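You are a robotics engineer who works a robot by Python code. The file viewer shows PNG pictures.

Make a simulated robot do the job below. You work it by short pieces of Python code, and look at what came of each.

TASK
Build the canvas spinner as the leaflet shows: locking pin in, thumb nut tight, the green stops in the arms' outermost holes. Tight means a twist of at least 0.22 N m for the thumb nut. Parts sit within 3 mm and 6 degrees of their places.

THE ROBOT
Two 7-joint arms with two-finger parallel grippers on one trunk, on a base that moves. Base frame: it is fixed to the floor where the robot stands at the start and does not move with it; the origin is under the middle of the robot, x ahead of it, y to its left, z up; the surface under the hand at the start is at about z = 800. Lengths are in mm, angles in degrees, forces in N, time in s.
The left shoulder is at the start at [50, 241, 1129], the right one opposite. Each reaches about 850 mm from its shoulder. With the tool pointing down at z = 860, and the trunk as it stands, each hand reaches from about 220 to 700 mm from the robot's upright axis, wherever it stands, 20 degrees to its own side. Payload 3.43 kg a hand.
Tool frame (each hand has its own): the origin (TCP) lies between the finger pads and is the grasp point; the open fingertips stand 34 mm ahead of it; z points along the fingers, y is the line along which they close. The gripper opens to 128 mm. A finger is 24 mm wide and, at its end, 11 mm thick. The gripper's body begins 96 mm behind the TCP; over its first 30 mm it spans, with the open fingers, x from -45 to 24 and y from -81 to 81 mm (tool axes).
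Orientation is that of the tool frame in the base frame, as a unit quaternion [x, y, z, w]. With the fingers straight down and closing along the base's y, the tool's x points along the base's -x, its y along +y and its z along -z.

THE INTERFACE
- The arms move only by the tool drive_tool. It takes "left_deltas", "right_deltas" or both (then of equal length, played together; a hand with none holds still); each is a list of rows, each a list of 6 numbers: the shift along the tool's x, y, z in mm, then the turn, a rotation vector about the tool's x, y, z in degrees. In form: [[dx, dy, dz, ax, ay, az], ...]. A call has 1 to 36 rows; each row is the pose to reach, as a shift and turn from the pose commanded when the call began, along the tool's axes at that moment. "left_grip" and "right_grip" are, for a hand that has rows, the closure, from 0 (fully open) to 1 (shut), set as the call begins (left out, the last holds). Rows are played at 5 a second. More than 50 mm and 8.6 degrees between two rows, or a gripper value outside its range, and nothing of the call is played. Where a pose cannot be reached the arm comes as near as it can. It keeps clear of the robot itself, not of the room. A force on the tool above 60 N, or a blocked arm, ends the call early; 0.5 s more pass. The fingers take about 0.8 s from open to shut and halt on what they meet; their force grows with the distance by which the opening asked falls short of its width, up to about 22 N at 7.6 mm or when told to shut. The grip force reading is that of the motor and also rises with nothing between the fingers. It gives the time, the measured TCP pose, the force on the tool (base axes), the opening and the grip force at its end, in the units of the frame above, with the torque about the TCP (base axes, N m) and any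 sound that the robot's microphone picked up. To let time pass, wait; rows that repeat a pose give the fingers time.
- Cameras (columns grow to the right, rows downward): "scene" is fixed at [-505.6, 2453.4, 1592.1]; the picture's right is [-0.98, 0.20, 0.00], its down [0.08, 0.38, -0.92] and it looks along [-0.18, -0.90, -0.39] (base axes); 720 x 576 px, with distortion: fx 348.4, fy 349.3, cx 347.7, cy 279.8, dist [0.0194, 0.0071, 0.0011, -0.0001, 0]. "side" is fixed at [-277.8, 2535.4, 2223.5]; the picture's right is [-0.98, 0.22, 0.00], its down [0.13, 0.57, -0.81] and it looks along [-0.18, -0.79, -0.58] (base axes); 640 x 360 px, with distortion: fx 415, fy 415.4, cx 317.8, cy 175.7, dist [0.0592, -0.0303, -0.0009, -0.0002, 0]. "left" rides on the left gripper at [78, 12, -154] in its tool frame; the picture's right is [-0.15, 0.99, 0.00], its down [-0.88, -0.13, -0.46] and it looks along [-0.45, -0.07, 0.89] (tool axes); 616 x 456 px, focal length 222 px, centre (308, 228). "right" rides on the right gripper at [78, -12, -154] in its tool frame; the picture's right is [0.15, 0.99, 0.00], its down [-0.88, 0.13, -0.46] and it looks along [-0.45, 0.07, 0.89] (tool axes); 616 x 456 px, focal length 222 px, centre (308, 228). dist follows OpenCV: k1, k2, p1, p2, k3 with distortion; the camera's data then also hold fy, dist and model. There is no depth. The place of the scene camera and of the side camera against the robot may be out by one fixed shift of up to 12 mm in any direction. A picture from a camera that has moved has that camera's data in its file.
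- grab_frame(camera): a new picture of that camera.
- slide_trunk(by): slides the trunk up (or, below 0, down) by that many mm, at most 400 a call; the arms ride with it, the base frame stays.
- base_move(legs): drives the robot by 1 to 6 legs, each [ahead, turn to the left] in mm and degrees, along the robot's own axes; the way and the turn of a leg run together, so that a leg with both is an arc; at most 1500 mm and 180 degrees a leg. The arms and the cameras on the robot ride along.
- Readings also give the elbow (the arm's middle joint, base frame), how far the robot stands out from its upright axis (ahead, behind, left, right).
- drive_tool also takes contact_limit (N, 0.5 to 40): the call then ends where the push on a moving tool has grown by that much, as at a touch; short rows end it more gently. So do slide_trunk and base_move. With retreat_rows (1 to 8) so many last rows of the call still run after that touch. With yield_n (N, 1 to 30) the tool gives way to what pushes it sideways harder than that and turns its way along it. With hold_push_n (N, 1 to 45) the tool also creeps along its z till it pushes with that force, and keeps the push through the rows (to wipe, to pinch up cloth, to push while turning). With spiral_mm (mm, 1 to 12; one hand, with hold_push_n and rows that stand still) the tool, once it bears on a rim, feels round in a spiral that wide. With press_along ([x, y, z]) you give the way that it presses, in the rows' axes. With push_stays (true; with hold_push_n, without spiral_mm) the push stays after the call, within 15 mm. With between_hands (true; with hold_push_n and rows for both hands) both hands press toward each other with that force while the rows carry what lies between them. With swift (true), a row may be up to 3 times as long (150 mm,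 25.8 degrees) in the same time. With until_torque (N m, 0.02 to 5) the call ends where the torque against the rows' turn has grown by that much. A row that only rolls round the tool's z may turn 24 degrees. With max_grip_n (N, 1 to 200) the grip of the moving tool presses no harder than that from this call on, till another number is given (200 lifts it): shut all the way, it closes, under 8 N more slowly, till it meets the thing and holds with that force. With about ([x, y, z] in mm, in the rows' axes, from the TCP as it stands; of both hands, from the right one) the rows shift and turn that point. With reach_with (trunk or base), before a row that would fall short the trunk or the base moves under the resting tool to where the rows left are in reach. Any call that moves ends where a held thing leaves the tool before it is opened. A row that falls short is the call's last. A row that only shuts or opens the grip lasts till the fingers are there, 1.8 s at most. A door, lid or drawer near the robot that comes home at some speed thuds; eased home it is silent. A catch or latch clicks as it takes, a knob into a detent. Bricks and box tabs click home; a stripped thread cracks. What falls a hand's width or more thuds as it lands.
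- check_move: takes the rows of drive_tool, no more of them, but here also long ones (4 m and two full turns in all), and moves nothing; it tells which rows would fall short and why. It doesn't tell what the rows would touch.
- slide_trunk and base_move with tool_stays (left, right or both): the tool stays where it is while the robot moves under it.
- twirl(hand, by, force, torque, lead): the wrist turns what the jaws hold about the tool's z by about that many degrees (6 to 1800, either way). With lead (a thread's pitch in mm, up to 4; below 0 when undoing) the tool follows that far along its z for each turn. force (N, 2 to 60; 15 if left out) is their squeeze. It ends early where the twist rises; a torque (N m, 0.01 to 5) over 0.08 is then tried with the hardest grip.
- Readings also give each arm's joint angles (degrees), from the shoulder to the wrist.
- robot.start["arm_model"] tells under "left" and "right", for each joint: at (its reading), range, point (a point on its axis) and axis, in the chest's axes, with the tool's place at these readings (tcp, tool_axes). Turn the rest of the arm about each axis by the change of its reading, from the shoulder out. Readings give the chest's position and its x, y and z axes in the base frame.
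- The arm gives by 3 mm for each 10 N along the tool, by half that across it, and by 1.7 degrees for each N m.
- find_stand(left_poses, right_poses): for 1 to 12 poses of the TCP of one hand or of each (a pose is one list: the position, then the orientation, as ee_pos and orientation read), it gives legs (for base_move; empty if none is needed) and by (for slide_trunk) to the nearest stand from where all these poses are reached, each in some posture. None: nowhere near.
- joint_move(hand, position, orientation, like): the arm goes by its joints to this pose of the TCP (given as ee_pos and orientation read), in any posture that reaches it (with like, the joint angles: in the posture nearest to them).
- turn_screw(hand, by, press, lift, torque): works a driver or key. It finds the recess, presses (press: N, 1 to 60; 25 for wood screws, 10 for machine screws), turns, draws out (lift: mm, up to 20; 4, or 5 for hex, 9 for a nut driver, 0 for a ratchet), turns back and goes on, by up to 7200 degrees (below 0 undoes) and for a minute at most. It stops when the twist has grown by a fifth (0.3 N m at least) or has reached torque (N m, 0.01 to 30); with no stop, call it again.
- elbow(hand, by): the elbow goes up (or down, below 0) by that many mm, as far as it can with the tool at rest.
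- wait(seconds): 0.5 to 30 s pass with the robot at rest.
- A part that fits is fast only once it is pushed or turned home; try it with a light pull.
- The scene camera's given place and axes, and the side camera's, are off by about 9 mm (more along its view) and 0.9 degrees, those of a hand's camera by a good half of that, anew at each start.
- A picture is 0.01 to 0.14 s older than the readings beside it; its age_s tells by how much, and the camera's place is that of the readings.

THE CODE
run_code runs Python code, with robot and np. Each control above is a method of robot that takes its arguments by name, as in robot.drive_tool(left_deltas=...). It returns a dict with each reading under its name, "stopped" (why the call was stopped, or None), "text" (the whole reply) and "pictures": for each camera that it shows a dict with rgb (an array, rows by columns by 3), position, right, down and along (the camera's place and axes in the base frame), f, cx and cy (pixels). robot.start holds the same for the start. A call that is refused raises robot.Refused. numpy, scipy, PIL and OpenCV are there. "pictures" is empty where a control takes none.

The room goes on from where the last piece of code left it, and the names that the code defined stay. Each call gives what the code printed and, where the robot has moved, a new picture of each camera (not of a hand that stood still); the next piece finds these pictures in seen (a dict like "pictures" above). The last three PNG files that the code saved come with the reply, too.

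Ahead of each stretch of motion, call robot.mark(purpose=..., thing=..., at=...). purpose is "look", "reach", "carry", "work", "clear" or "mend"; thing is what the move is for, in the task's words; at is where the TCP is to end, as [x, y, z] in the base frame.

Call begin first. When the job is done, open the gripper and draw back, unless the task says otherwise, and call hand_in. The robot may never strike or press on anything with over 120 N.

Request:
begin()

```text
The code runs in /workdir/runs/start0.
time: 0.0
left_ee_pos: [295.4, 77.3, 1160.9]
left_orientation: [-0.002, 1.0, -0.001, 0.0]
left_ft_force: [1.4, 1.1, -0.2]
left_torque: [0.01, 0.0, 0.0]
left_opening: 128.1
left_gripper_force: 0.1
left_joint angles: [125.6, 26.5, -76.1, 106.2, 130.7, -106.4, 90.0]
left_elbow: [281.4, 359.2, 1295.1]
right_ee_pos: [276.1, -129.1, 1034.6]
right_orientation: [0.0, 1.0, 0.0, 0.0]
right_ft_force: [-0.4, 1.5, 1.4]
right_torque: [-0.02, -0.01, 0.04]
right_opening: 127.7
right_gripper_force: 0.0
right_joint angles: [89.3, 32.7, -56.0, 131.0, -66.9, 115.2, -76.7]
right_elbow: [320.8, -395.5, 1138.6]
trunk travel left (down, up): [-300.0, 101.0]
robot x, y, heading: [0.5, -0.3, 0.2]
stands out: [384.0, 280.0, 424.0, 465.0]
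chest position: [0.9, -0.3, 1128.5]
chest axes: [[1.0, 0.0, 0.0], [0.0, 1.0, 0.0], [0.0, 0.0, 1.0]]
at 0 s; pictures: scene, right, left, side
```

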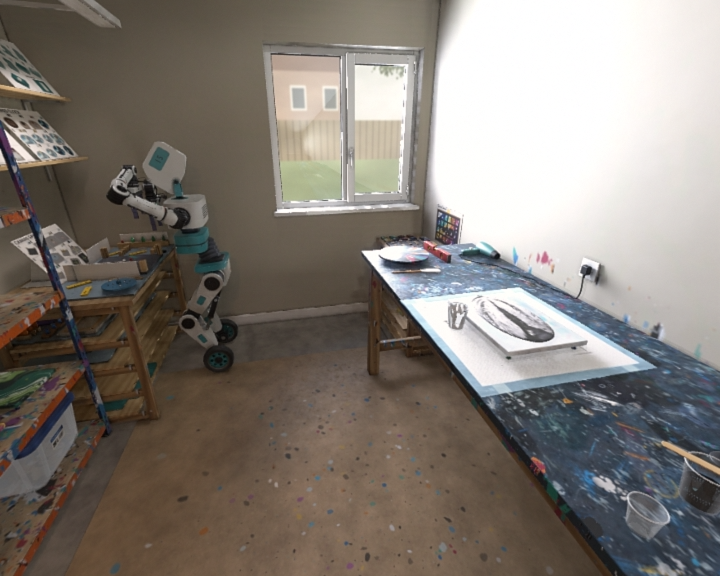

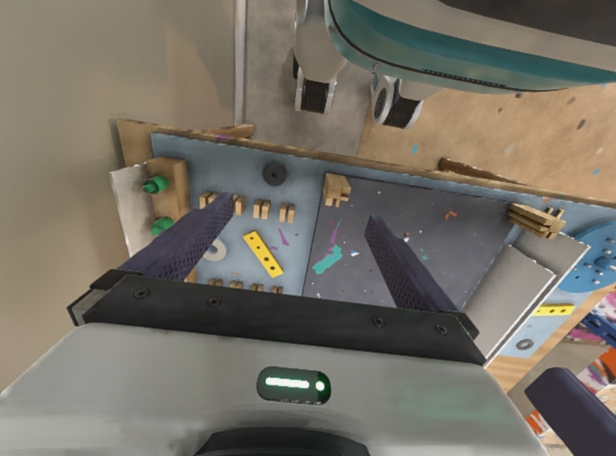

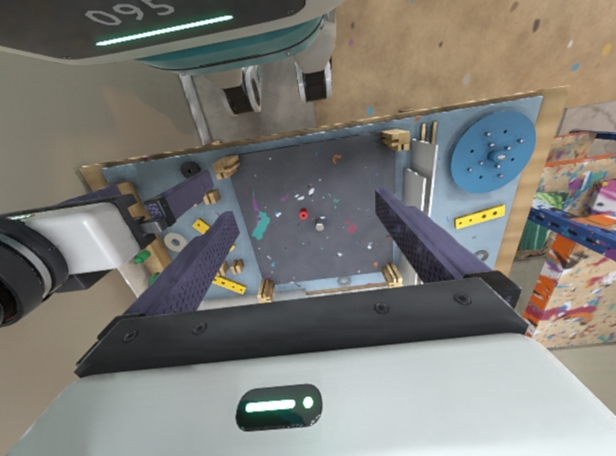

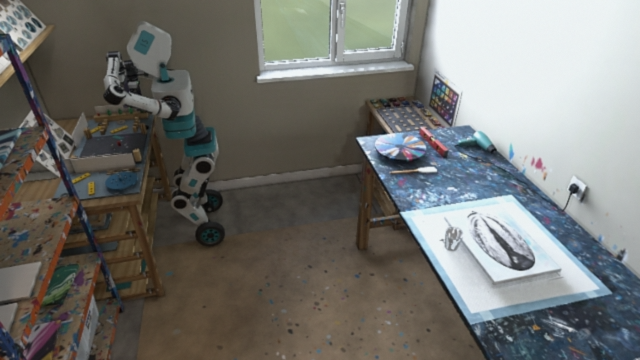

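```python
from PIL import Image
import os, json
print(os.getcwd())
print(robot.start.keys())
P=robot.start['pictures']
for k,v in P.items():
    print(k,{a:(b if a!='rgb' else b.shape) for a,b in v.items()})
def crop(pic,box,s,name):
    im=Image.fromarray(pic['rgb'] if isinstance(pic,dict) else pic).crop(box)
    im=im.resize((int(im.width*s),int(im.height*s)),Image.BICUBIC); im.save(name)
crop(P['scene'],(0,130,240,340),5,'a.png')
crop(P['side'],(0,60,200,230),6,'b.png')
crop(P['left'],(60,70,560,330),3,'c.png')
print(robot.start['arm_model'])
print([m for m in dir(robot) if not m.startswith('_')])
```

```text
/workdir/runs/start0
dict_keys(['stopped', 'text', 'time', 'left_ee_pos', 'left_orientation', 'left_ft_force', 'left_torque', 'left_opening', 'left_gripper_force', 'left_joint angles', 'left_elbow', 'right_ee_pos', 'right_orientation', 'right_ft_force', 'right_torque', 'right_opening', 'right_gripper_force', 'right_joint angles', 'right_elbow', 'trunk travel left (down, up)', 'robot x, y, heading', 'stands out', 'chest position', 'chest axes', 'pictures', 'arm_model'])
scene {'position': array([-505.6, 2453.4, 1592.1]), 'right': array([-0.9799,  0.1994,  0.    ]), 'down': array([ 0.0779,  0.3826, -0.9206]), 'along': array([-0.1836, -0.9021, -0.3905]), 'f': 348.4, 'cx': 347.7, 'cy': 279.8, 'fy': 349.3, 'dist': array([ 0.0194,  0.0071,  0.0011, -0.0001,  0.    ]), 'model': 'radial', 'age_s': 0.024, 'rgb': (576, 720, 3)}
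right {'position': array([ 198.2, -139.9, 1189.1]), 'right': array([-0.1471,  0.9891,  0.    ]), 'down': array([0.8813, 0.131 , 0.454 ]), 'along': array([ 0.449 ,  0.0668, -0.891 ]), 'f': 221.8, 'cx': 308.0, 'cy': 228.0, 'age_s': 0.033, 'rgb': (456, 616, 3)}
left {'position': array([ 218.5,   90.2, 1314.7]), 'right': array([ 0.1442,  0.9896, -0.0022]), 'down': array([ 0.8805, -0.1273,  0.4567]), 'along': array([ 0.4516, -0.0677, -0.8896]), 'f': 221.8, 'cx': 308.0, 'cy': 228.0, 'age_s': 0.04, 'rgb': (456, 616, 3)}
side {'position': array([-277.8, 2535.4, 2223.5]), 'right': array([-0.9752,  0.2213,  0.    ]), 'down': array([ 0.1286,  0.5667, -0.8138]), 'along': array([-0.1801, -0.7937, -0.5811]), 'f': 415.0, 'cx': 317.8, 'cy': 175.7, 'fy': 415.4, 'dist': array([ 0.0592, -0.0303, -0.0009, -0.0002,  0.    ]), 'model': 'radial', 'age_s': 0.038, 'rgb': (360, 640, 3)}
{'left': {'at': [125.62, 26.5, -76.1, 106.19, 130.7, -106.4, 90.04], 'range': [[-66.0, 170.0], [-23.0, 147.0], [-147.0, 147.0], [2.0, 144.0], [-164.0, 164.0], [-115.0, 115.0], [-172.0, 172.0]], 'point': [[50.0, 176.7, 0.0], [50.0, 241.1, 0.0], [117.7, 282.6, 48.5], [279.8, 362.1, 170.5], [295.0, 273.8, 210.3], [295.2, 78.2, 268.4], [295.2, 78.1, 213.4]], 'axis': [[0.0, -1.0, 0.0], [-0.5824, 0.0, 0.8129], [-0.7275, -0.4462, -0.5212], [0.6525, -0.2149, -0.7267], [-0.0009, 0.9587, -0.2844], [-1.0, -0.001, -0.0003], [-0.0003, 0.0022, 1.0]], 'slides': [False, False, False, False, False, False, False], 'tcp': [295.3, 77.7, 32.4], 'tool_axes': [[-1.0, -0.0017, -0.0003], [-0.0017, 1.0, -0.0022], [0.0003, -0.0022, -1.0]]}, 'right': {'at': [89.3, 32.71, -55.95, 130.98, -66.86, 115.16, -76.68], 'range': [[-66.0, 170.0], [-23.0, 147.0], [-147.0, 147.0], [2.0, 144.0], [-164.0, 164.0], [-115.0, 115.0], [-172.0, 172.0]], 'point':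 [[50.0, -176.8, 0.0], [50.0, -241.2, 0.0], [128.2, -291.4, -1.0], [319.9, -394.7, 7.9], [318.6, -309.2, 55.8], [276.0, -129.5, 142.6], [276.0, -129.5, 87.6]], 'axis': [[0.0, -1.0, 0.0], [-0.0122, 0.0, -0.9999], [0.8413, -0.5404, -0.0103], [-0.2924, -0.4711, 0.8322], [-0.2086, 0.8807, 0.4253], [-0.9731, -0.2304, -0.0001], [0.0, 0.0001, -1.0]], 'slides': [False, False, False, False, False, False, False], 'tcp': [276.0, -129.5, -93.4], 'tool_axes': [[-1.0, 0.0, 0.0], [0.0, 1.0, 0.0001], [0.0, 0.0001, -1.0]]}}
['Refused', 'start']
at 0 s; pictures: a.png, b.png, c.png
```

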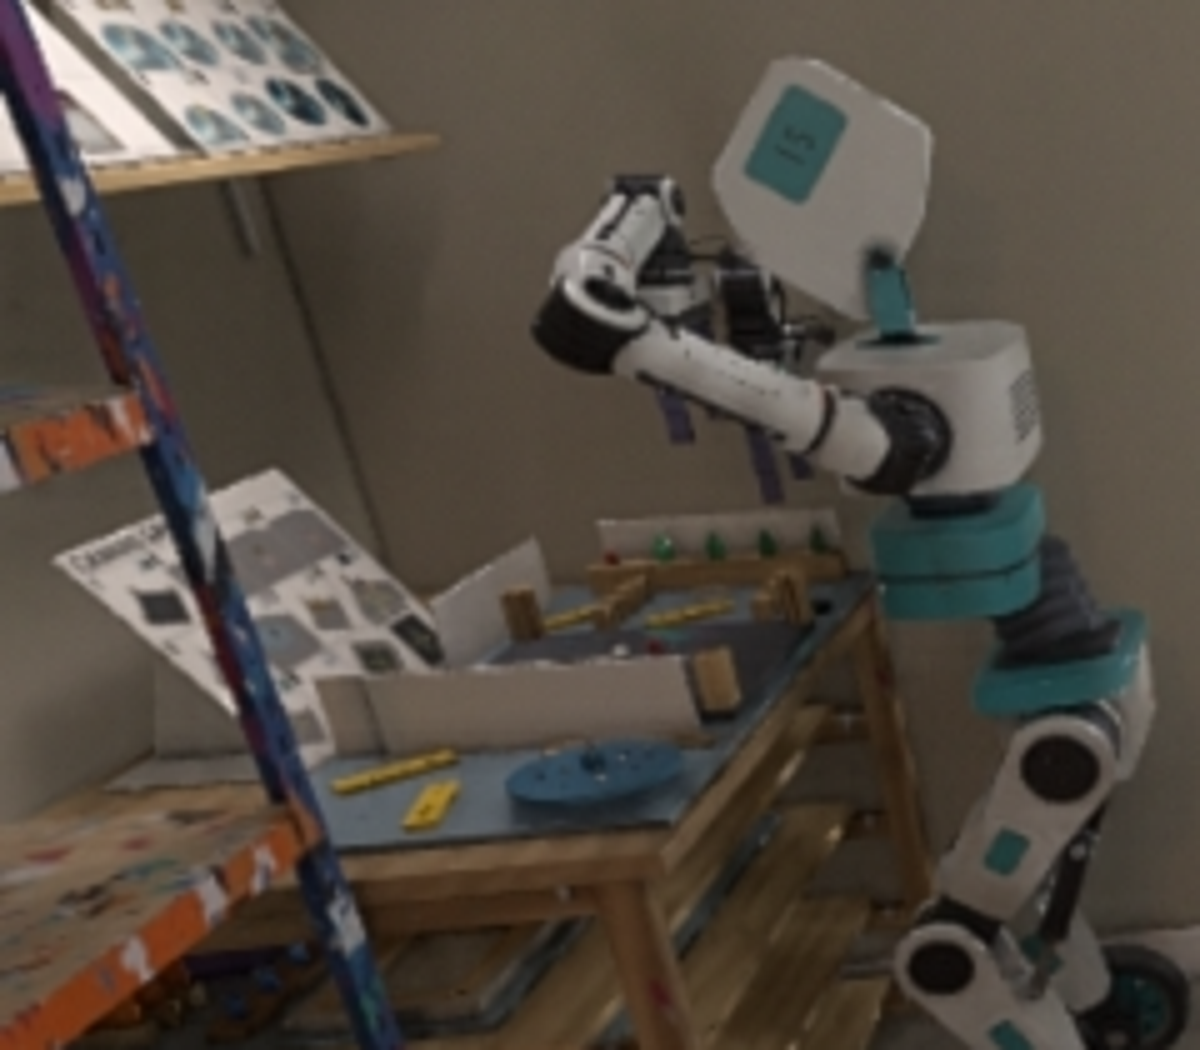

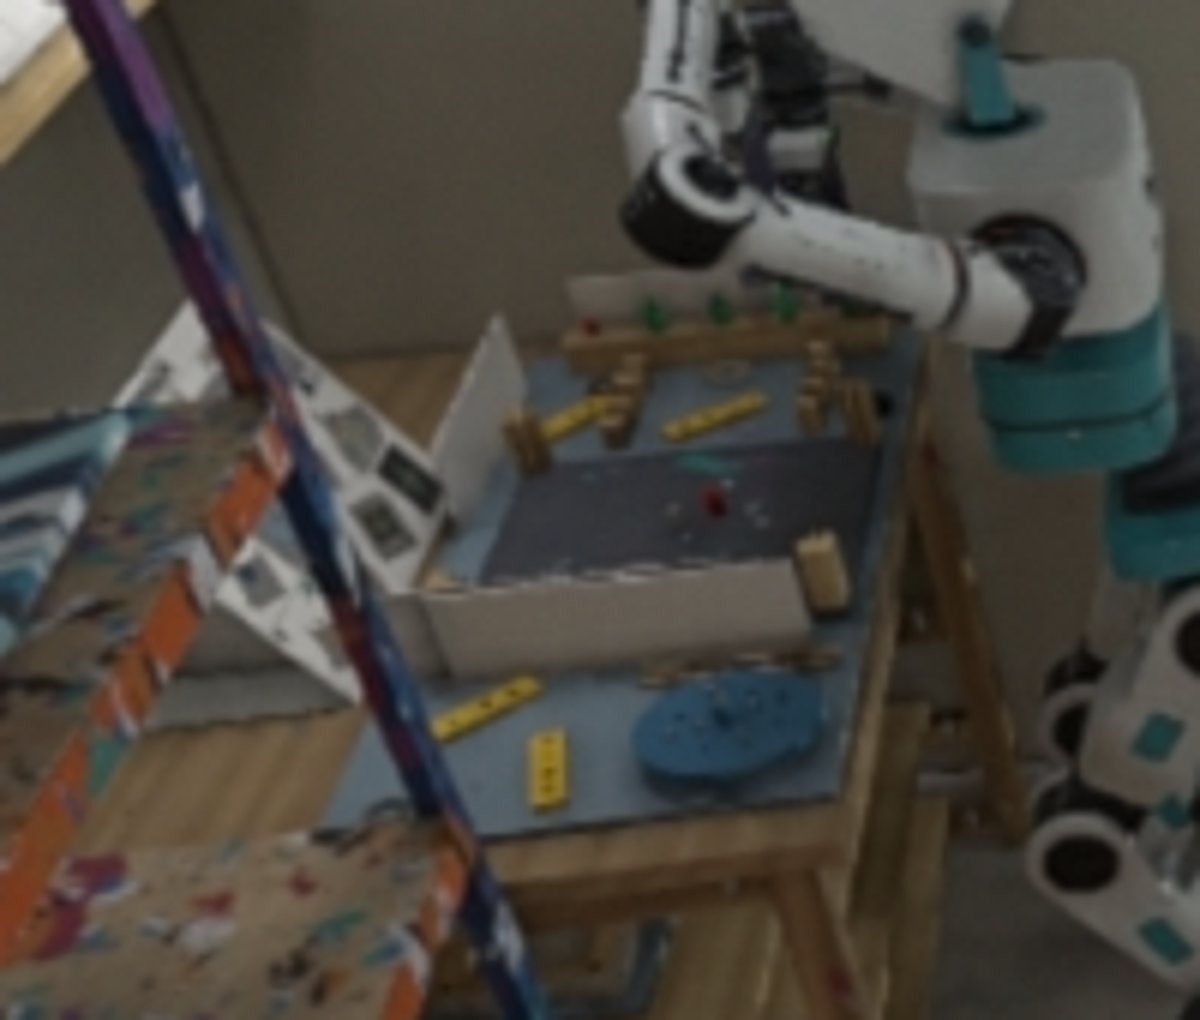

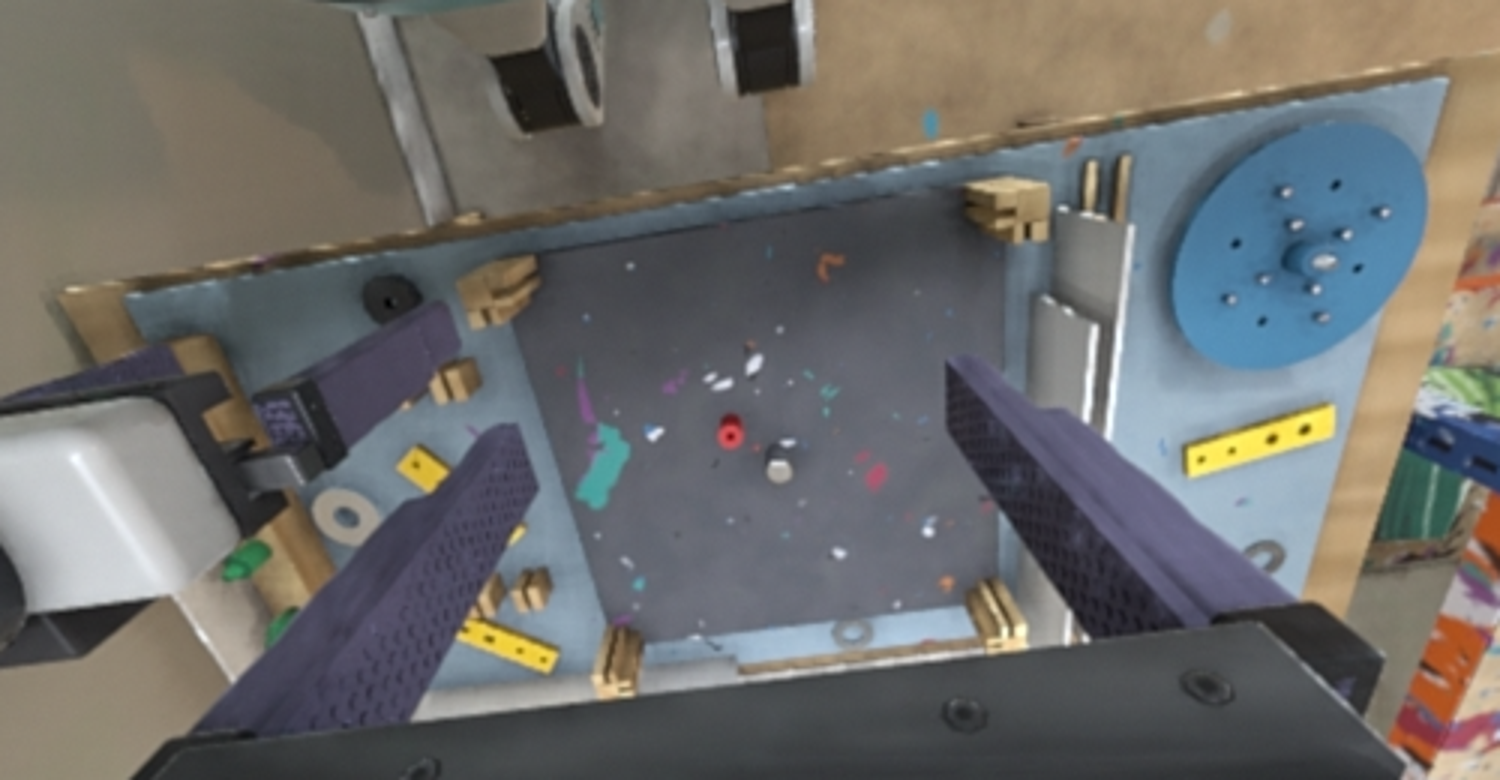

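```python
import cv2
from scipy.spatial.transform import Rotation as Rot, Slerp
np.set_printoptions(precision=1,suppress=True,linewidth=160)
def ray(pic,u,v):
    if 'dist' in pic:
        K=np.array([[pic['f'],0,pic['cx']],[0,pic['fy'],pic['cy']],[0,0,1]])
        x,y=cv2.undistortPoints(np.array([[[u,v]]],float),K,np.array(pic['dist']))[0,0]
    else:
        x=(u-pic['cx'])/pic['f']; y=(v-pic['cy'])/pic['f']
    d=x*np.array(pic['right'])+y*np.array(pic['down'])+np.array(pic['along'])
    return np.array(pic['position'],float),d/np.linalg.norm(d)
def onz(pic,u,v,z):
    o,d=ray(pic,u,v); return o+d*(z-o[2])/d[2]
def proj(pic,p):
    p=np.atleast_2d(np.array(p,float))-pic['position']
    c=np.stack([p@pic['right'],p@pic['down'],p@pic['along']],1)
    if 'dist' in pic:
        K=np.array([[pic['f'],0,pic['cx']],[0,pic['fy'],pic['cy']],[0,0,1]])
        return cv2.projectPoints(c,np.zeros(3),np.zeros(3),K,np.array(pic['dist']))[0][:,0]
    return np.stack([pic['cx']+pic['f']*c[:,0]/c[:,2],pic['cy']+pic['f']*c[:,1]/c[:,2]],1)
def tri(obs):
    A=np.zeros((3,3));b=np.zeros(3);R=[]
    for pic,u,v in obs:
        o,d=ray(pic,u,v);M=np.eye(3)-np.outer(d,d);A+=M;b+=M@o;R.append((o,M))
    p=np.linalg.solve(A,b)
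    return p,[round(float(np.linalg.norm(M@(p-o))),1) for o,M in R]
def ortho(pic,x0,x1,y0,y1,z,s=2,name=None,grid=50):
    # top view: up = +x, left = +y
    W=int((y1-y0)*s);H=int((x1-x0)*s)
    ys=y1-(np.arange(W)+.5)/s; xs=x1-(np.arange(H)+.5)/s
    X,Y=np.meshgrid(xs,ys,indexing='ij')
    pts=np.stack([X.ravel(),Y.ravel(),np.full(X.size,z)],1)
    uv=proj(pic,pts).reshape(H,W,2).astype(np.float32)
    im=cv2.remap(pic['rgb'],uv[...,0],uv[...,1],cv2.INTER_CUBIC)
    im=np.ascontiguousarray(im)
    if grid:
        for x in np.arange(np.ceil(x0/grid)*grid,x1,grid):
            r=int((x1-x)*s); cv2.line(im,(0,r),(12,r),(255,0,0),1); cv2.putText(im,str(int(x)),(14,r+4),0,0.45,(255,0,0),1)
            for y in np.arange(np.ceil(y0/grid)*grid,y1,grid):
                c=int((y1-y)*s); cv2.drawMarker(im,(c,r),(255,0,0),0,5,1)
        for y in np.arange(np.ceil(y0/grid)*grid,y1,grid):
            c=int((y1-y)*s); cv2.putText(im,str(int(y)),(c-14,14),0,0.45,(255,0,0),1)
    if name: Image.fromarray(im).save(name)
    return im
S0=dict(P)
ortho(P['left'],100,750,-600,700,800,1.2,'a.png')
ortho(P['right'],100,750,-600,700,800,1.2,'b.png')
crop(P['right'],(90,110,400,330),4.5,'c.png')
# leaflet corners
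print(tri([(P['scene'],276/5,130+469/5),(P['side'],190/6,60+302/6)]))
print(onz(P['scene'],54/5,130+558/5,1050))
print(tri([(P['left'],60+730/3,70+433/3),(P['side'],712/6,60+497/6)]))
```

```text
(array([ 931.9, -188.1, 1018.1]), [1.3, 1.3])
[ 860.5  346.6 1050. ]
(array([428.7,  49.9, 854.6]), [11.5, 11.5])
at 0 s; pictures: a.png, b.png, c.png
```

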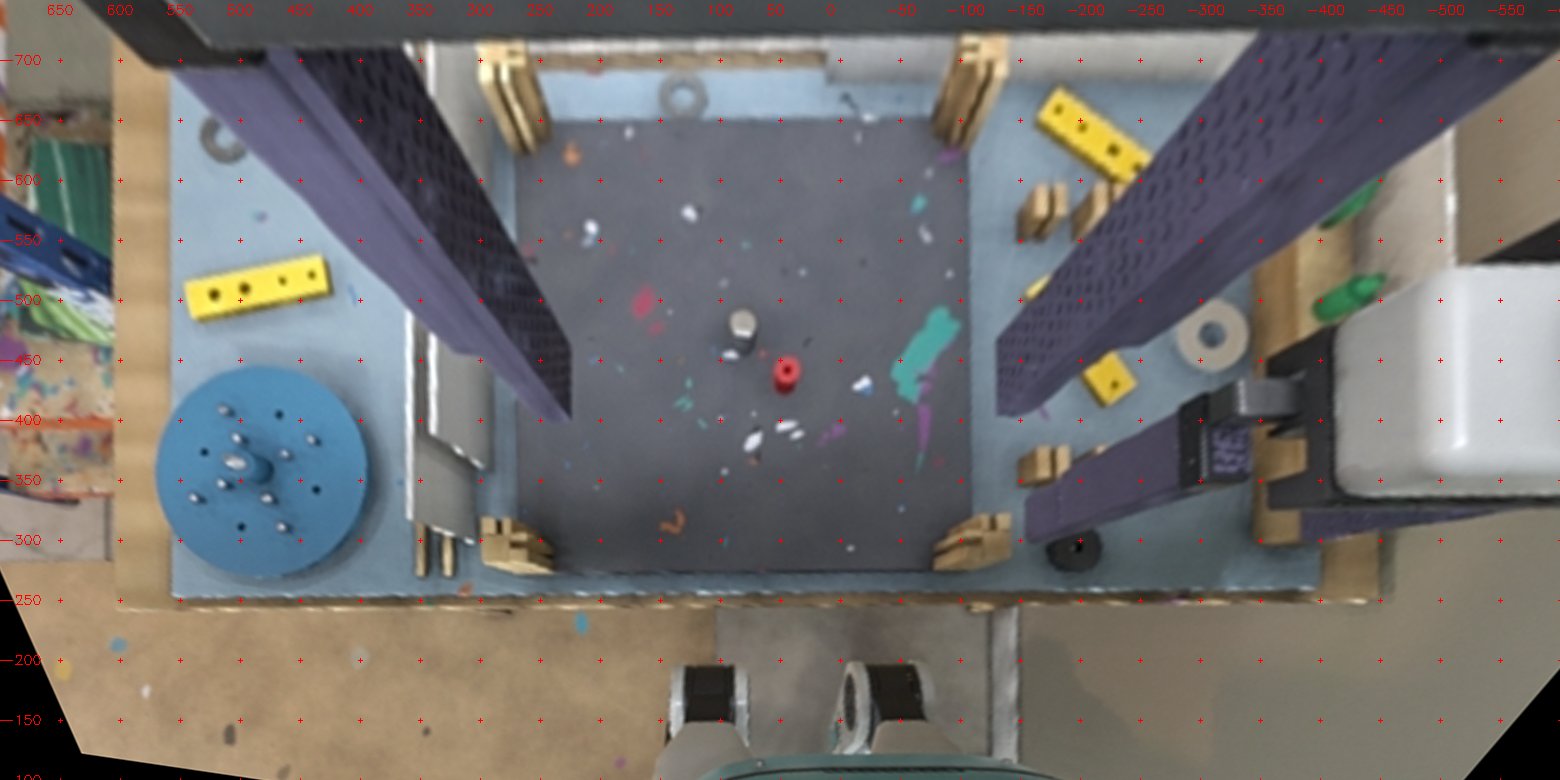

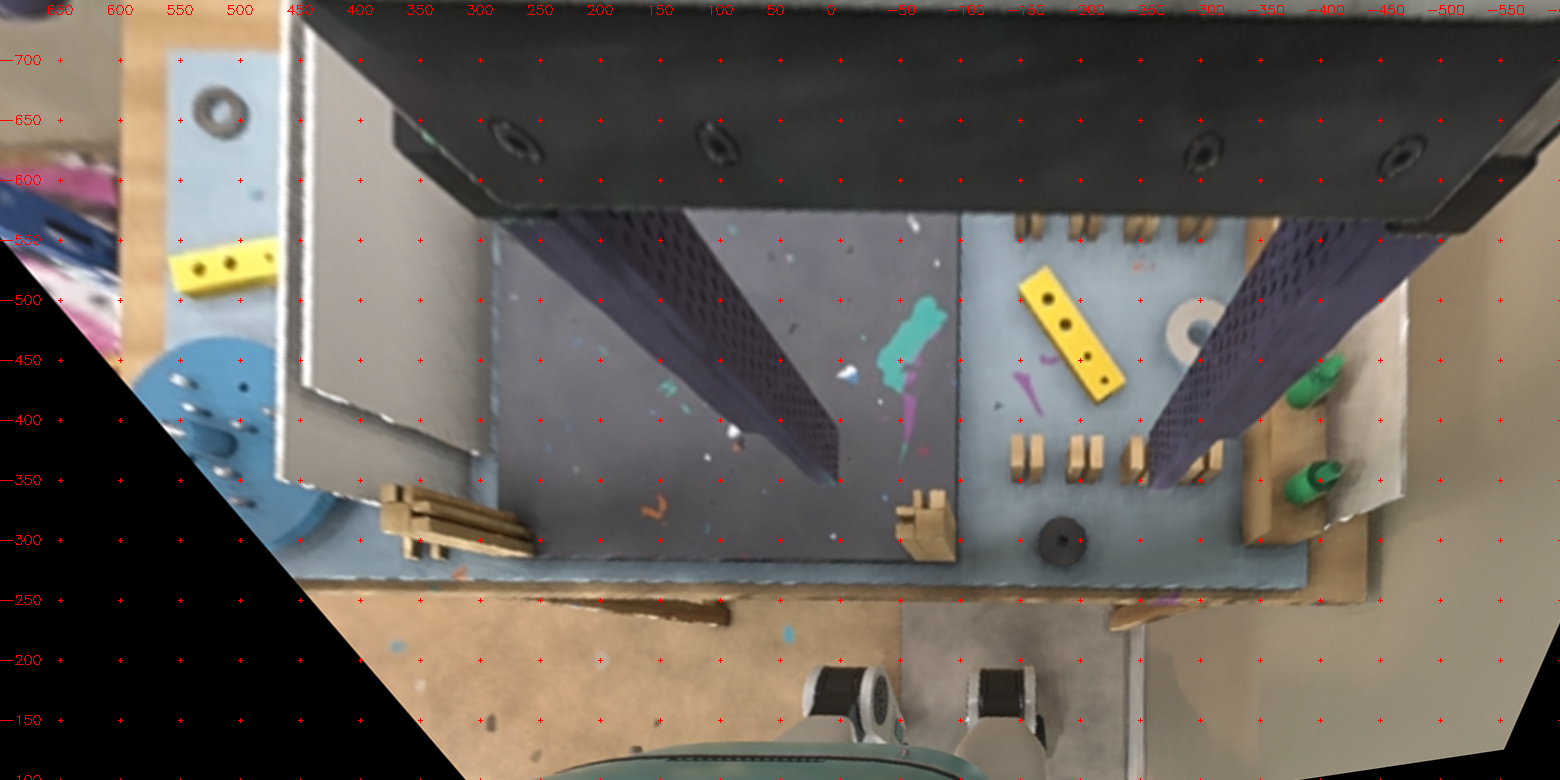

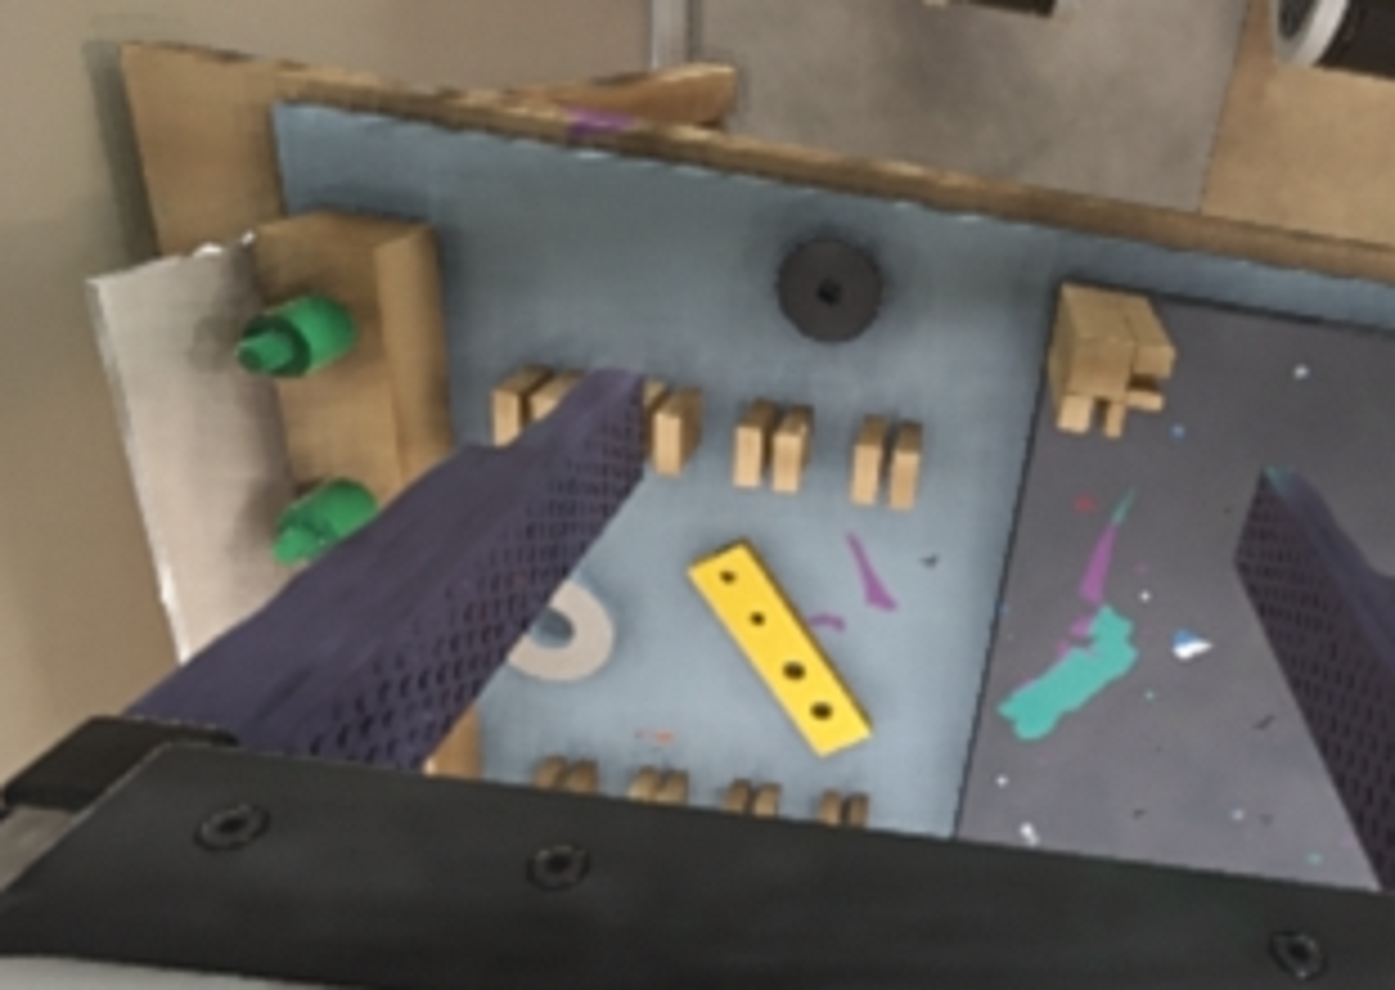

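```python
def avg(cam,n=8):
    fs=[robot.grab_frame(camera=cam) for i in range(n)]
    ps=[f['pictures'][cam] for f in fs]
    p=dict(ps[-1]); p['rgb']=np.clip(np.mean([q['rgb'].astype(float) for q in ps],0)+.5,0,255).astype(np.uint8)
    return p
sc=avg('scene');sd=avg('side')
S0['scene']=sc;S0['side']=sd
crop(sc,(0,205,180,305),8,'a.png')
crop(sd,(10,90,170,210),8,'b.png')
print(onz(sc,10.8,241.6,1018), onz(sc,89,262,830), onz(sd,445/6,60+510/6,830), onz(sd,360/6,60+700/6,810))
print(robot.grab_frame(camera='left')['text'])
```

```text
[ 941.2  222.3 1018. ] [671.9  85.3 830. ] [718.9 -32.9 830. ] [728.5 288.2 810. ]
taken
at 0 s; pictures: a.png, b.png
```

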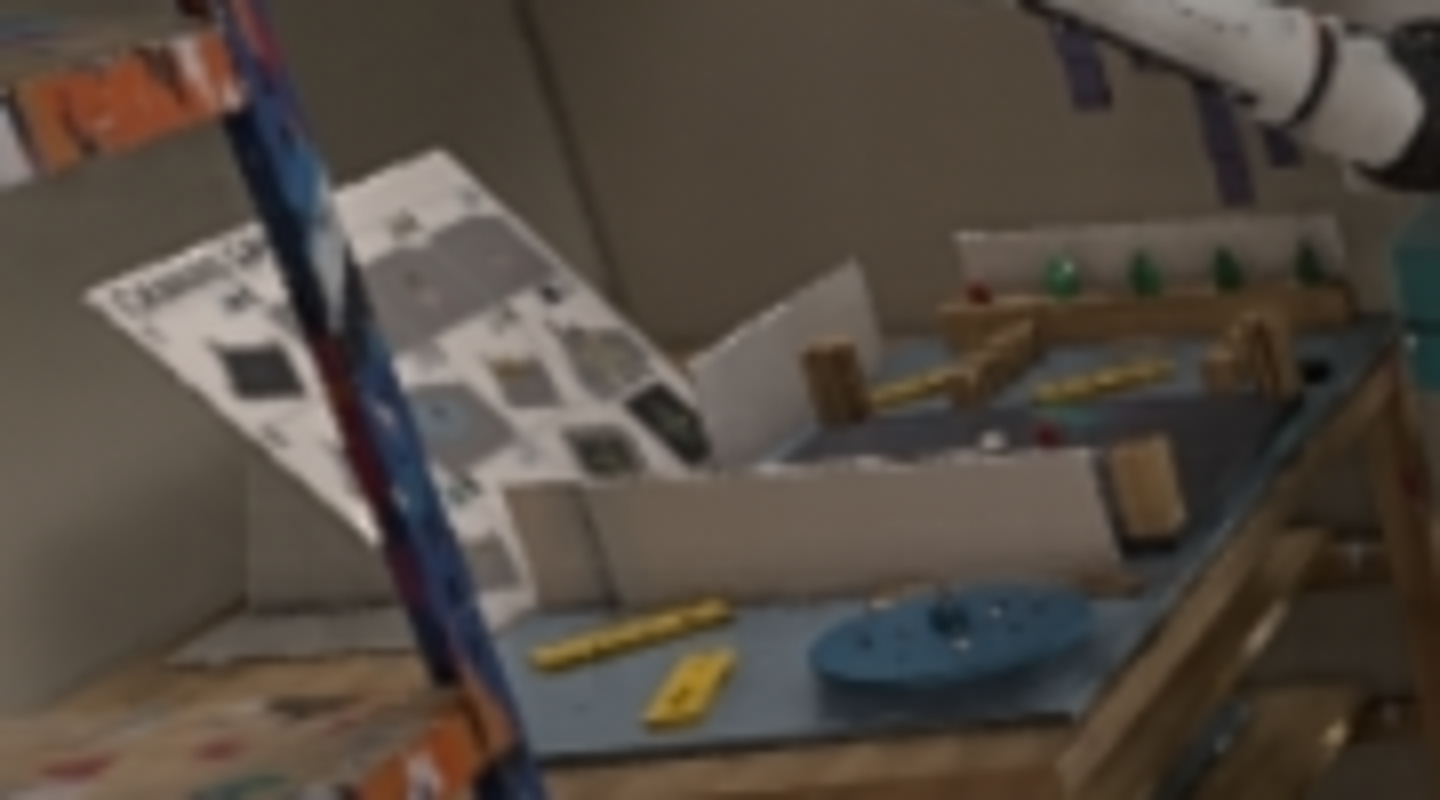

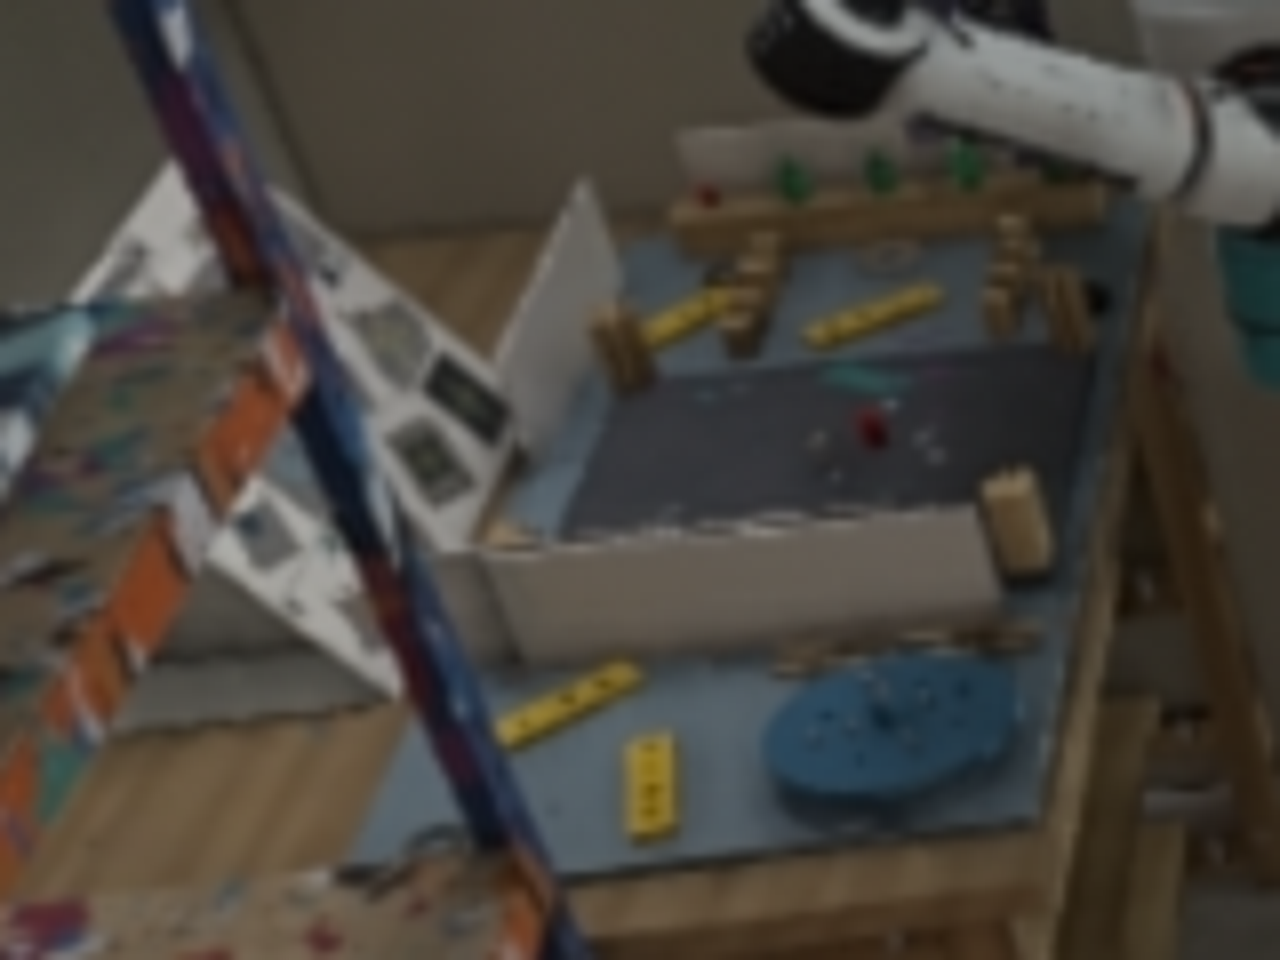

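```python
R0=np.diag([-1.,1,-1])
def RD(yaw=0,pitch=0,roll=0):
    return Rot.from_euler('z',yaw,degrees=True).as_matrix()@Rot.from_euler('y',-pitch,degrees=True).as_matrix()@Rot.from_euler('x',roll,degrees=True).as_matrix()@R0
ST={'r':robot.start}
LOG=[]
def pose(h,r=None):
    r=r or ST['r']
    return np.array(r[h+'_ee_pos'],float),Rot.from_quat(r[h+'_orientation']).as_matrix()
def ypr(R):
    a=Rot.from_matrix(R@R0.T).as_euler('ZYX',degrees=True); return np.array([a[0],-a[1],a[2]])
def show(r,hands=('left','right')):
    print('t',r['time'],'stopped:',r['stopped'])
    for h in hands:
        p,R=pose(h,r)
        print(' ',h,p,'ypr',ypr(R),'F',r[h+'_ft_force'],'T',r[h+'_torque'],'open',r[h+'_opening'],'gf',r[h+'_gripper_force'],'q',np.array(r[h+'_joint angles']).round())
    for l in r['text'].split('\n'):
        k=l.split(':')[0]
        if not (k.startswith('left_') or k.startswith('right_') or k in('time','stands out','chest axes','trunk travel left (down, up)','robot x, y, heading','chest position')): print('   |',l)
    print('  chest',r.get('chest position'),'base',r.get('robot x, y, heading'))
def path(p0,Rs,wps,v=42,w=7.5,n=None,blend=60):
    """smooth path through waypoints [(p,R)], corners rounded; returns list of (p,R)"""
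    pts=[(np.array(p0,float),Rs)]+[(np.array(p,float),R) for p,R in wps]
    # dense samples
    DP=[];DQ=[];L=[]
    for (a,Ra),(b,Rb) in zip(pts[:-1],pts[1:]):
        rv=Rot.from_matrix(Ra.T@Rb).as_rotvec()
        l=max(np.linalg.norm(b-a)/v,np.degrees(np.linalg.norm(rv))/w,1e-3)
        m=max(int(l*40),2)
        for t in np.arange(m)/m:
            DP.append(a+(b-a)*t); DQ.append(Rot.from_matrix(Ra@Rot.from_rotvec(rv*t).as_matrix()).as_quat())
    DP.append(pts[-1][0]);DQ.append(Rot.from_matrix(pts[-1][1]).as_quat())
    DP=np.array(DP);DQ=np.array(DQ)
    for i in range(1,len(DQ)):
        if DQ[i]@DQ[i-1]<0: DQ[i]*=-1
    N=len(DP); k=int(blend/v*40/2)
    if k>0 and len(wps)>1:
        P2=DP.copy();Q2=DQ.copy()
        for i in range(N):
            kk=min(k,i,N-1-i); P2[i]=DP[i-kk:i+kk+1].mean(0); Q2[i]=DQ[i-kk:i+kk+1].mean(0)
        DP,DQ=P2,Q2
    Lr=(N-1)/40
    if n is None: n=int(np.ceil(Lr+min(2,Lr)))
    ta=min(max(n-Lr,0.01),n/2,max(2,n/4))
    vm=1/(n-ta)
    def s(t):
        if t<ta: return .5*vm*t*t/ta
        if t>n-ta: return 1-.5*vm*(n-t)**2/ta
        return vm*(t-ta/2)
    out=[]
    for i in range(1,n+1):
        x=min(max(s(i),0),1)*(N-1); j=min(int(x),N-2); f=x-j
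        out.append((DP[j]*(1-f)+DP[j+1]*f,Rot.from_quat(DQ[j]*(1-f)+DQ[j+1]*f).as_matrix()))
    return out
def torows(p0,Rs,ps):
    return [[float(x) for x in list(Rs.T@(p-p0))+list(np.degrees(Rot.from_matrix(Rs.T@R).as_rotvec()))] for p,R in ps]
CMD={}
def cur(h):
    return CMD.get(h) or pose(h)
def plan(left=None,right=None,v=42,w=7.5,n=None,blend=60,hold=0):
    W={h:x for h,x in(('left',left),('right',right)) if x is not None}
    ps={h:path(*cur(h),x,v,w,n,blend) for h,x in W.items()}
    m=max(len(x) for x in ps.values())
    for h in ps:
        if len(ps[h])<m: ps[h]=path(*cur(h),W[h],v,w,m,blend)
        ps[h]=ps[h]+[ps[h][-1]]*hold
    return ps
def chk(left=None,right=None,**k):
    ps=plan(left,right,**k)
    r=robot.check_move(**{h+'_deltas':torows(*cur(h),x) for h,x in ps.items()})
    print(len(list(ps.values())[0]),'rows:',r['text']); return r
def go(left=None,right=None,v=42,w=7.5,n=None,blend=60,hold=0,quiet=False,**kw):
    ps=plan(left,right,v,w,n,blend,hold)
    r=robot.drive_tool(**{h+'_deltas':torows(*cur(h),x) for h,x in ps.items()},**kw)
    ST['r']=r;LOG.append(r)
    for h in ps: CMD.pop(h,None)
    if not quiet: show(r,list(ps))
    return r
T=[([600,60,1120],RD(0,22)),([750,48,1085],RD(0,40))]
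chk(left=T)
robot.mark(purpose='look',thing='leaflet',at=[750,48,1085])
r=go(left=T[:1])
print(r['pictures'].keys())
V={}
V['l1']=avg('left')
crop(V['l1'],(0,0,616,320),2.5,'a.png')
```

```text
13 rows: every row is in reach
t 2.4 stopped: None
  left [ 600.6   62.  1119.2] ypr [-0.5 21.8  0.2] F [0.7, 0.3, 0.9] T [-0.01, 0.05, 0.0] open 128.1 gf 0.0 q [115.  12. -91.  64.  93. -91.  52.]
   | left joints allow a turn about the tool's z of: [220.0, -120.0]
  chest [-0.0, 0.7, 1129.4] base [0.5, -0.3, 0.2]
dict_keys([])
at 2 s; pictures: scene, left, side, a.png
```

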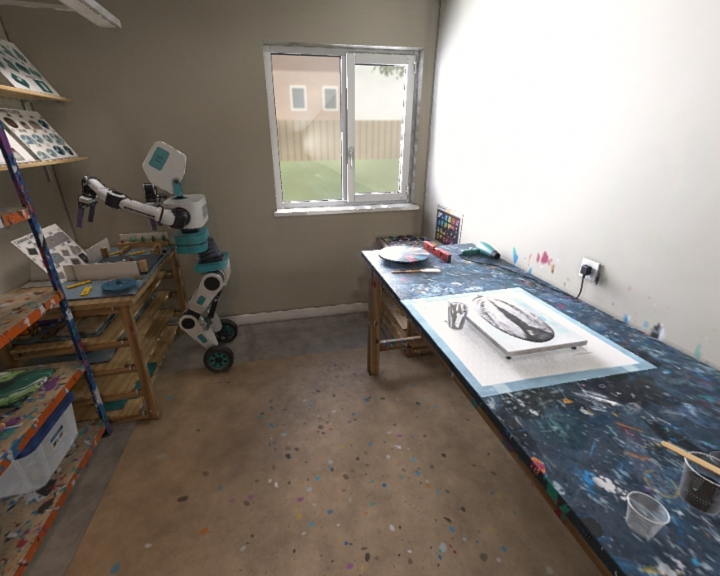

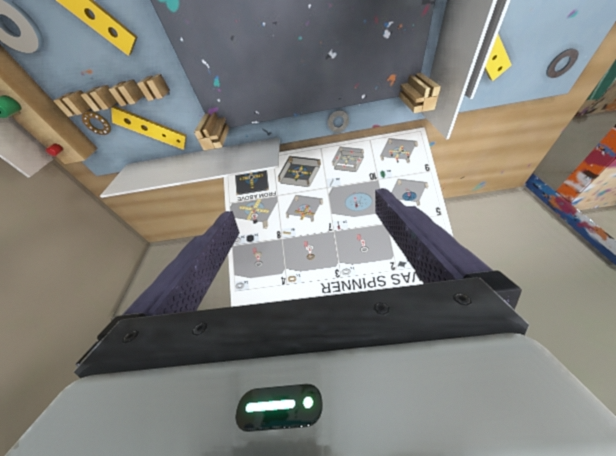

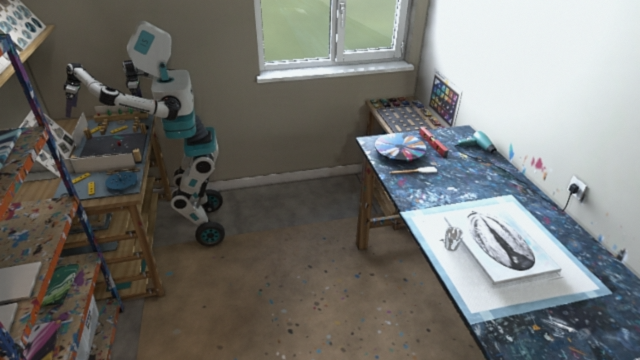

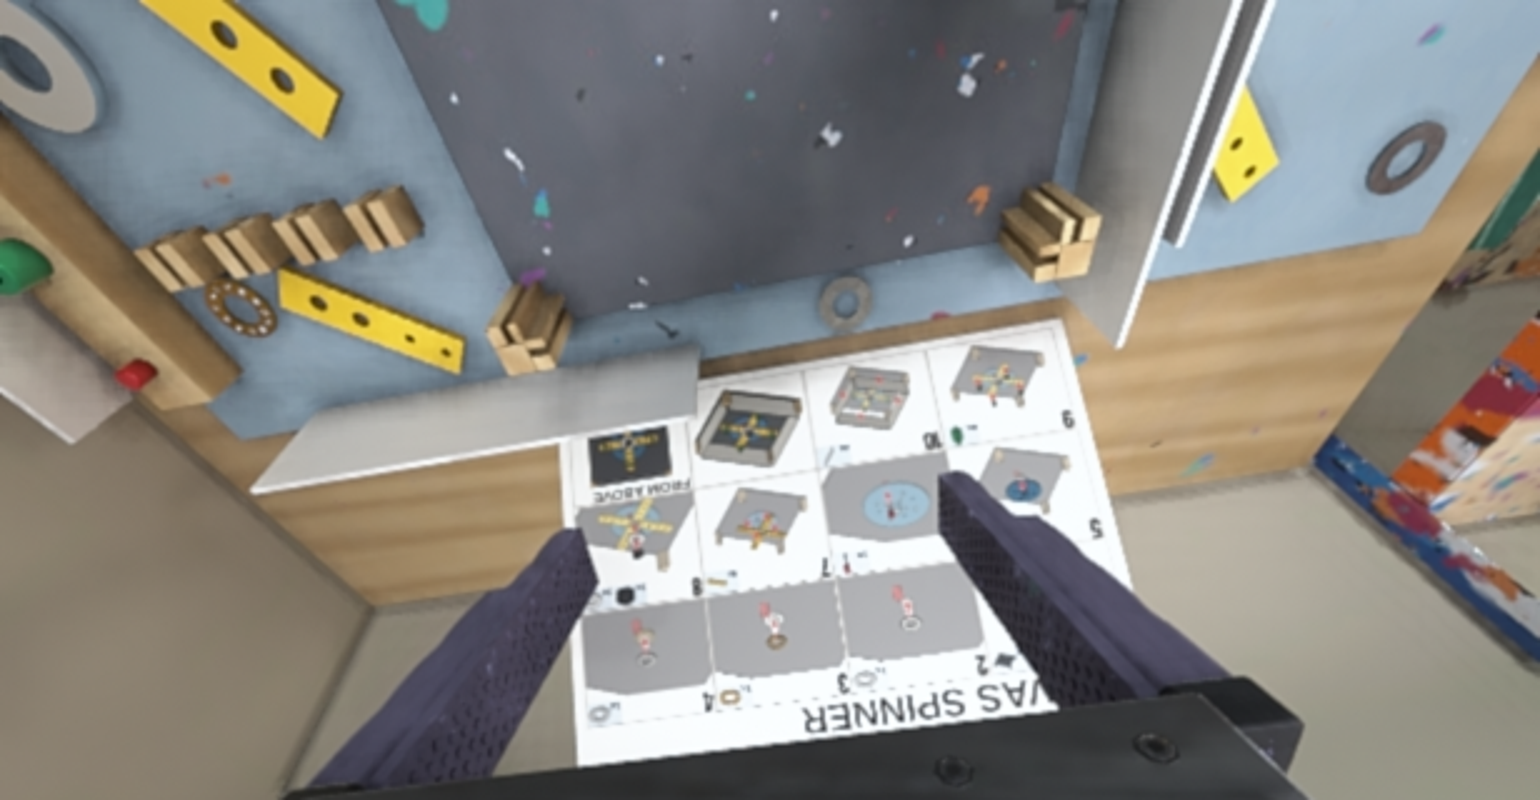

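```python
p=V['l1']
print(onz(p,424,128,812),onz(p,279,152,812))
print(tri([(p,424,128),(sd,10+405/8,90+700/8)]))
print(tri([(p,232,308),(sd,10+175/8,90+155/8),(sc,440/8,205+150/8)]))
ortho(p,430,780,-500,620,800,1.35,'a.png')
for z in (880,900,920): print(z,onz(p,255/2.5,490/2.5,z),onz(p,697/2.5,415/2.5,z),onz(p,1120/2.5,345/2.5,z))
print(tri([(p,255/2.5,490/2.5),(sd,10+585/8,90+180/8),(sc,855/8,205+260/8)]))
```

```text
[700.8 295.  812. ] [701.    3.8 812. ]
(array([713.7, 300.4, 807.5]), [9.1, 9.1])
(array([ 911.5, -146.4, 1035.9]), [3.7, 5.6, 8.2])
880 [ 694.3 -343.6  880. ] [690.8   7.9 880. ] [689.2 305.7 880. ]
900 [ 681.7 -320.1  900. ] [678.4  11.6 900. ] [676.9 292.6 900. ]
920 [ 669.1 -296.6  920. ] [666.   15.3 920. ] [664.6 279.5 920. ]
(array([ 713.6, -354.3,  878.1]), [15.3, 17.5, 16.8])
at 2 s; pictures: a.png
```

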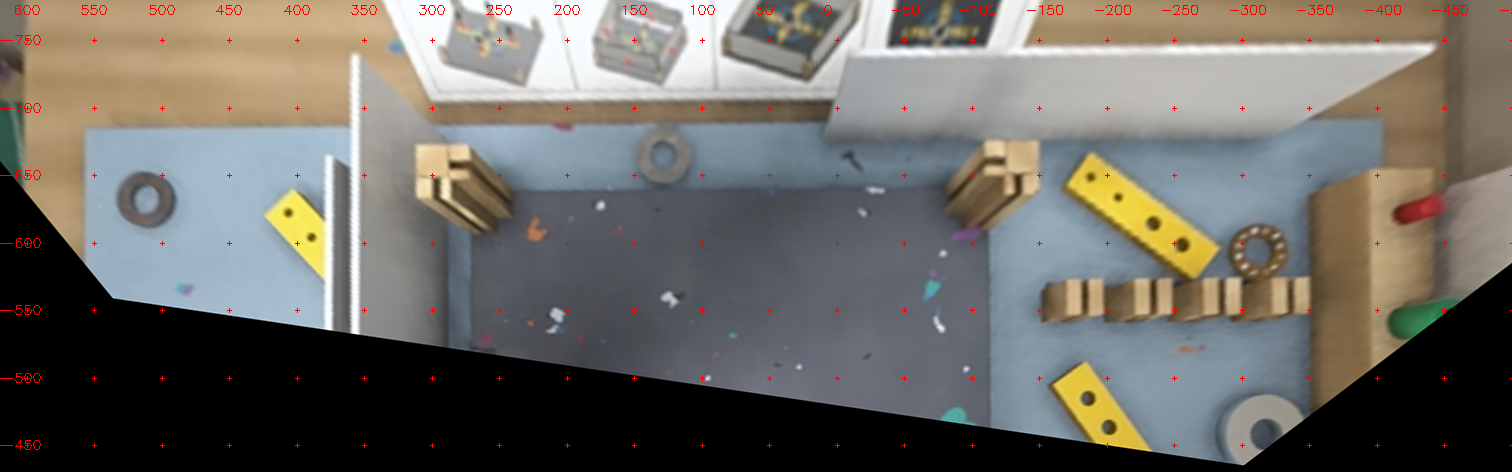

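```python
T=[([775,85,1010],RD(0,33))]
chk(left=T)
robot.mark(purpose='look',thing='leaflet',at=[775,85,1010])
r=go(left=T)
V['l2']=avg('left',12)
def plane(pic,o,eu,ev,w,h,s,name=None):
    U,Vv=np.meshgrid((np.arange(int(w*s))+.5)/s,(np.arange(int(h*s))+.5)/s)
    pts=np.array(o)+U.reshape(-1,1)*np.array(eu)+Vv.reshape(-1,1)*np.array(ev)
    uv=proj(pic,pts).reshape(U.shape+(2,)).astype(np.float32)
    im=cv2.remap(pic['rgb'],uv[...,0],uv[...,1],cv2.INTER_LANCZOS4)
    if name: Image.fromarray(im).save(name)
    return im
plane(V['l2'],[935,310,1035],[0,-1,0],[-.707,0,-.707],460,340,3.4,'a.png');
```

```text
7 rows: left hand would fall short: row 6, 7 (row 6: the arm is stretched; short by 9.0 mm and 0.0 degrees; no clear posture reaches the last pose from here; it does with the base 100.0 mm ahead and 0.0 to the left; it does with the tool turned by [0.0, -30.0, 0.0] degrees about the base axes; with reach_with the robot looks for a place from which the rows are in reach)
t 4.3 stopped: None
  left [ 759.    82.8 1020.2] ypr [ 0.1 32.2 -0.4] F [0.5, 0.2, -0.5] T [0.01, -0.01, 0.0] open 128.1 gf 0.0 q [ 99. -12. -98.   5.  90. -67.  19.]
   | left hand out of reach, approached as far as the arm can: row 6 (row 6: the arm is stretched; short by 7.0 mm and 0.0 degrees)
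   | left joints allow a turn about the tool's z of: [190.0, -150.0]
  chest [-0.4, 0.2, 1129.6] base [0.5, -0.3, 0.2]
at 4 s; pictures: scene, left, side, a.png
```

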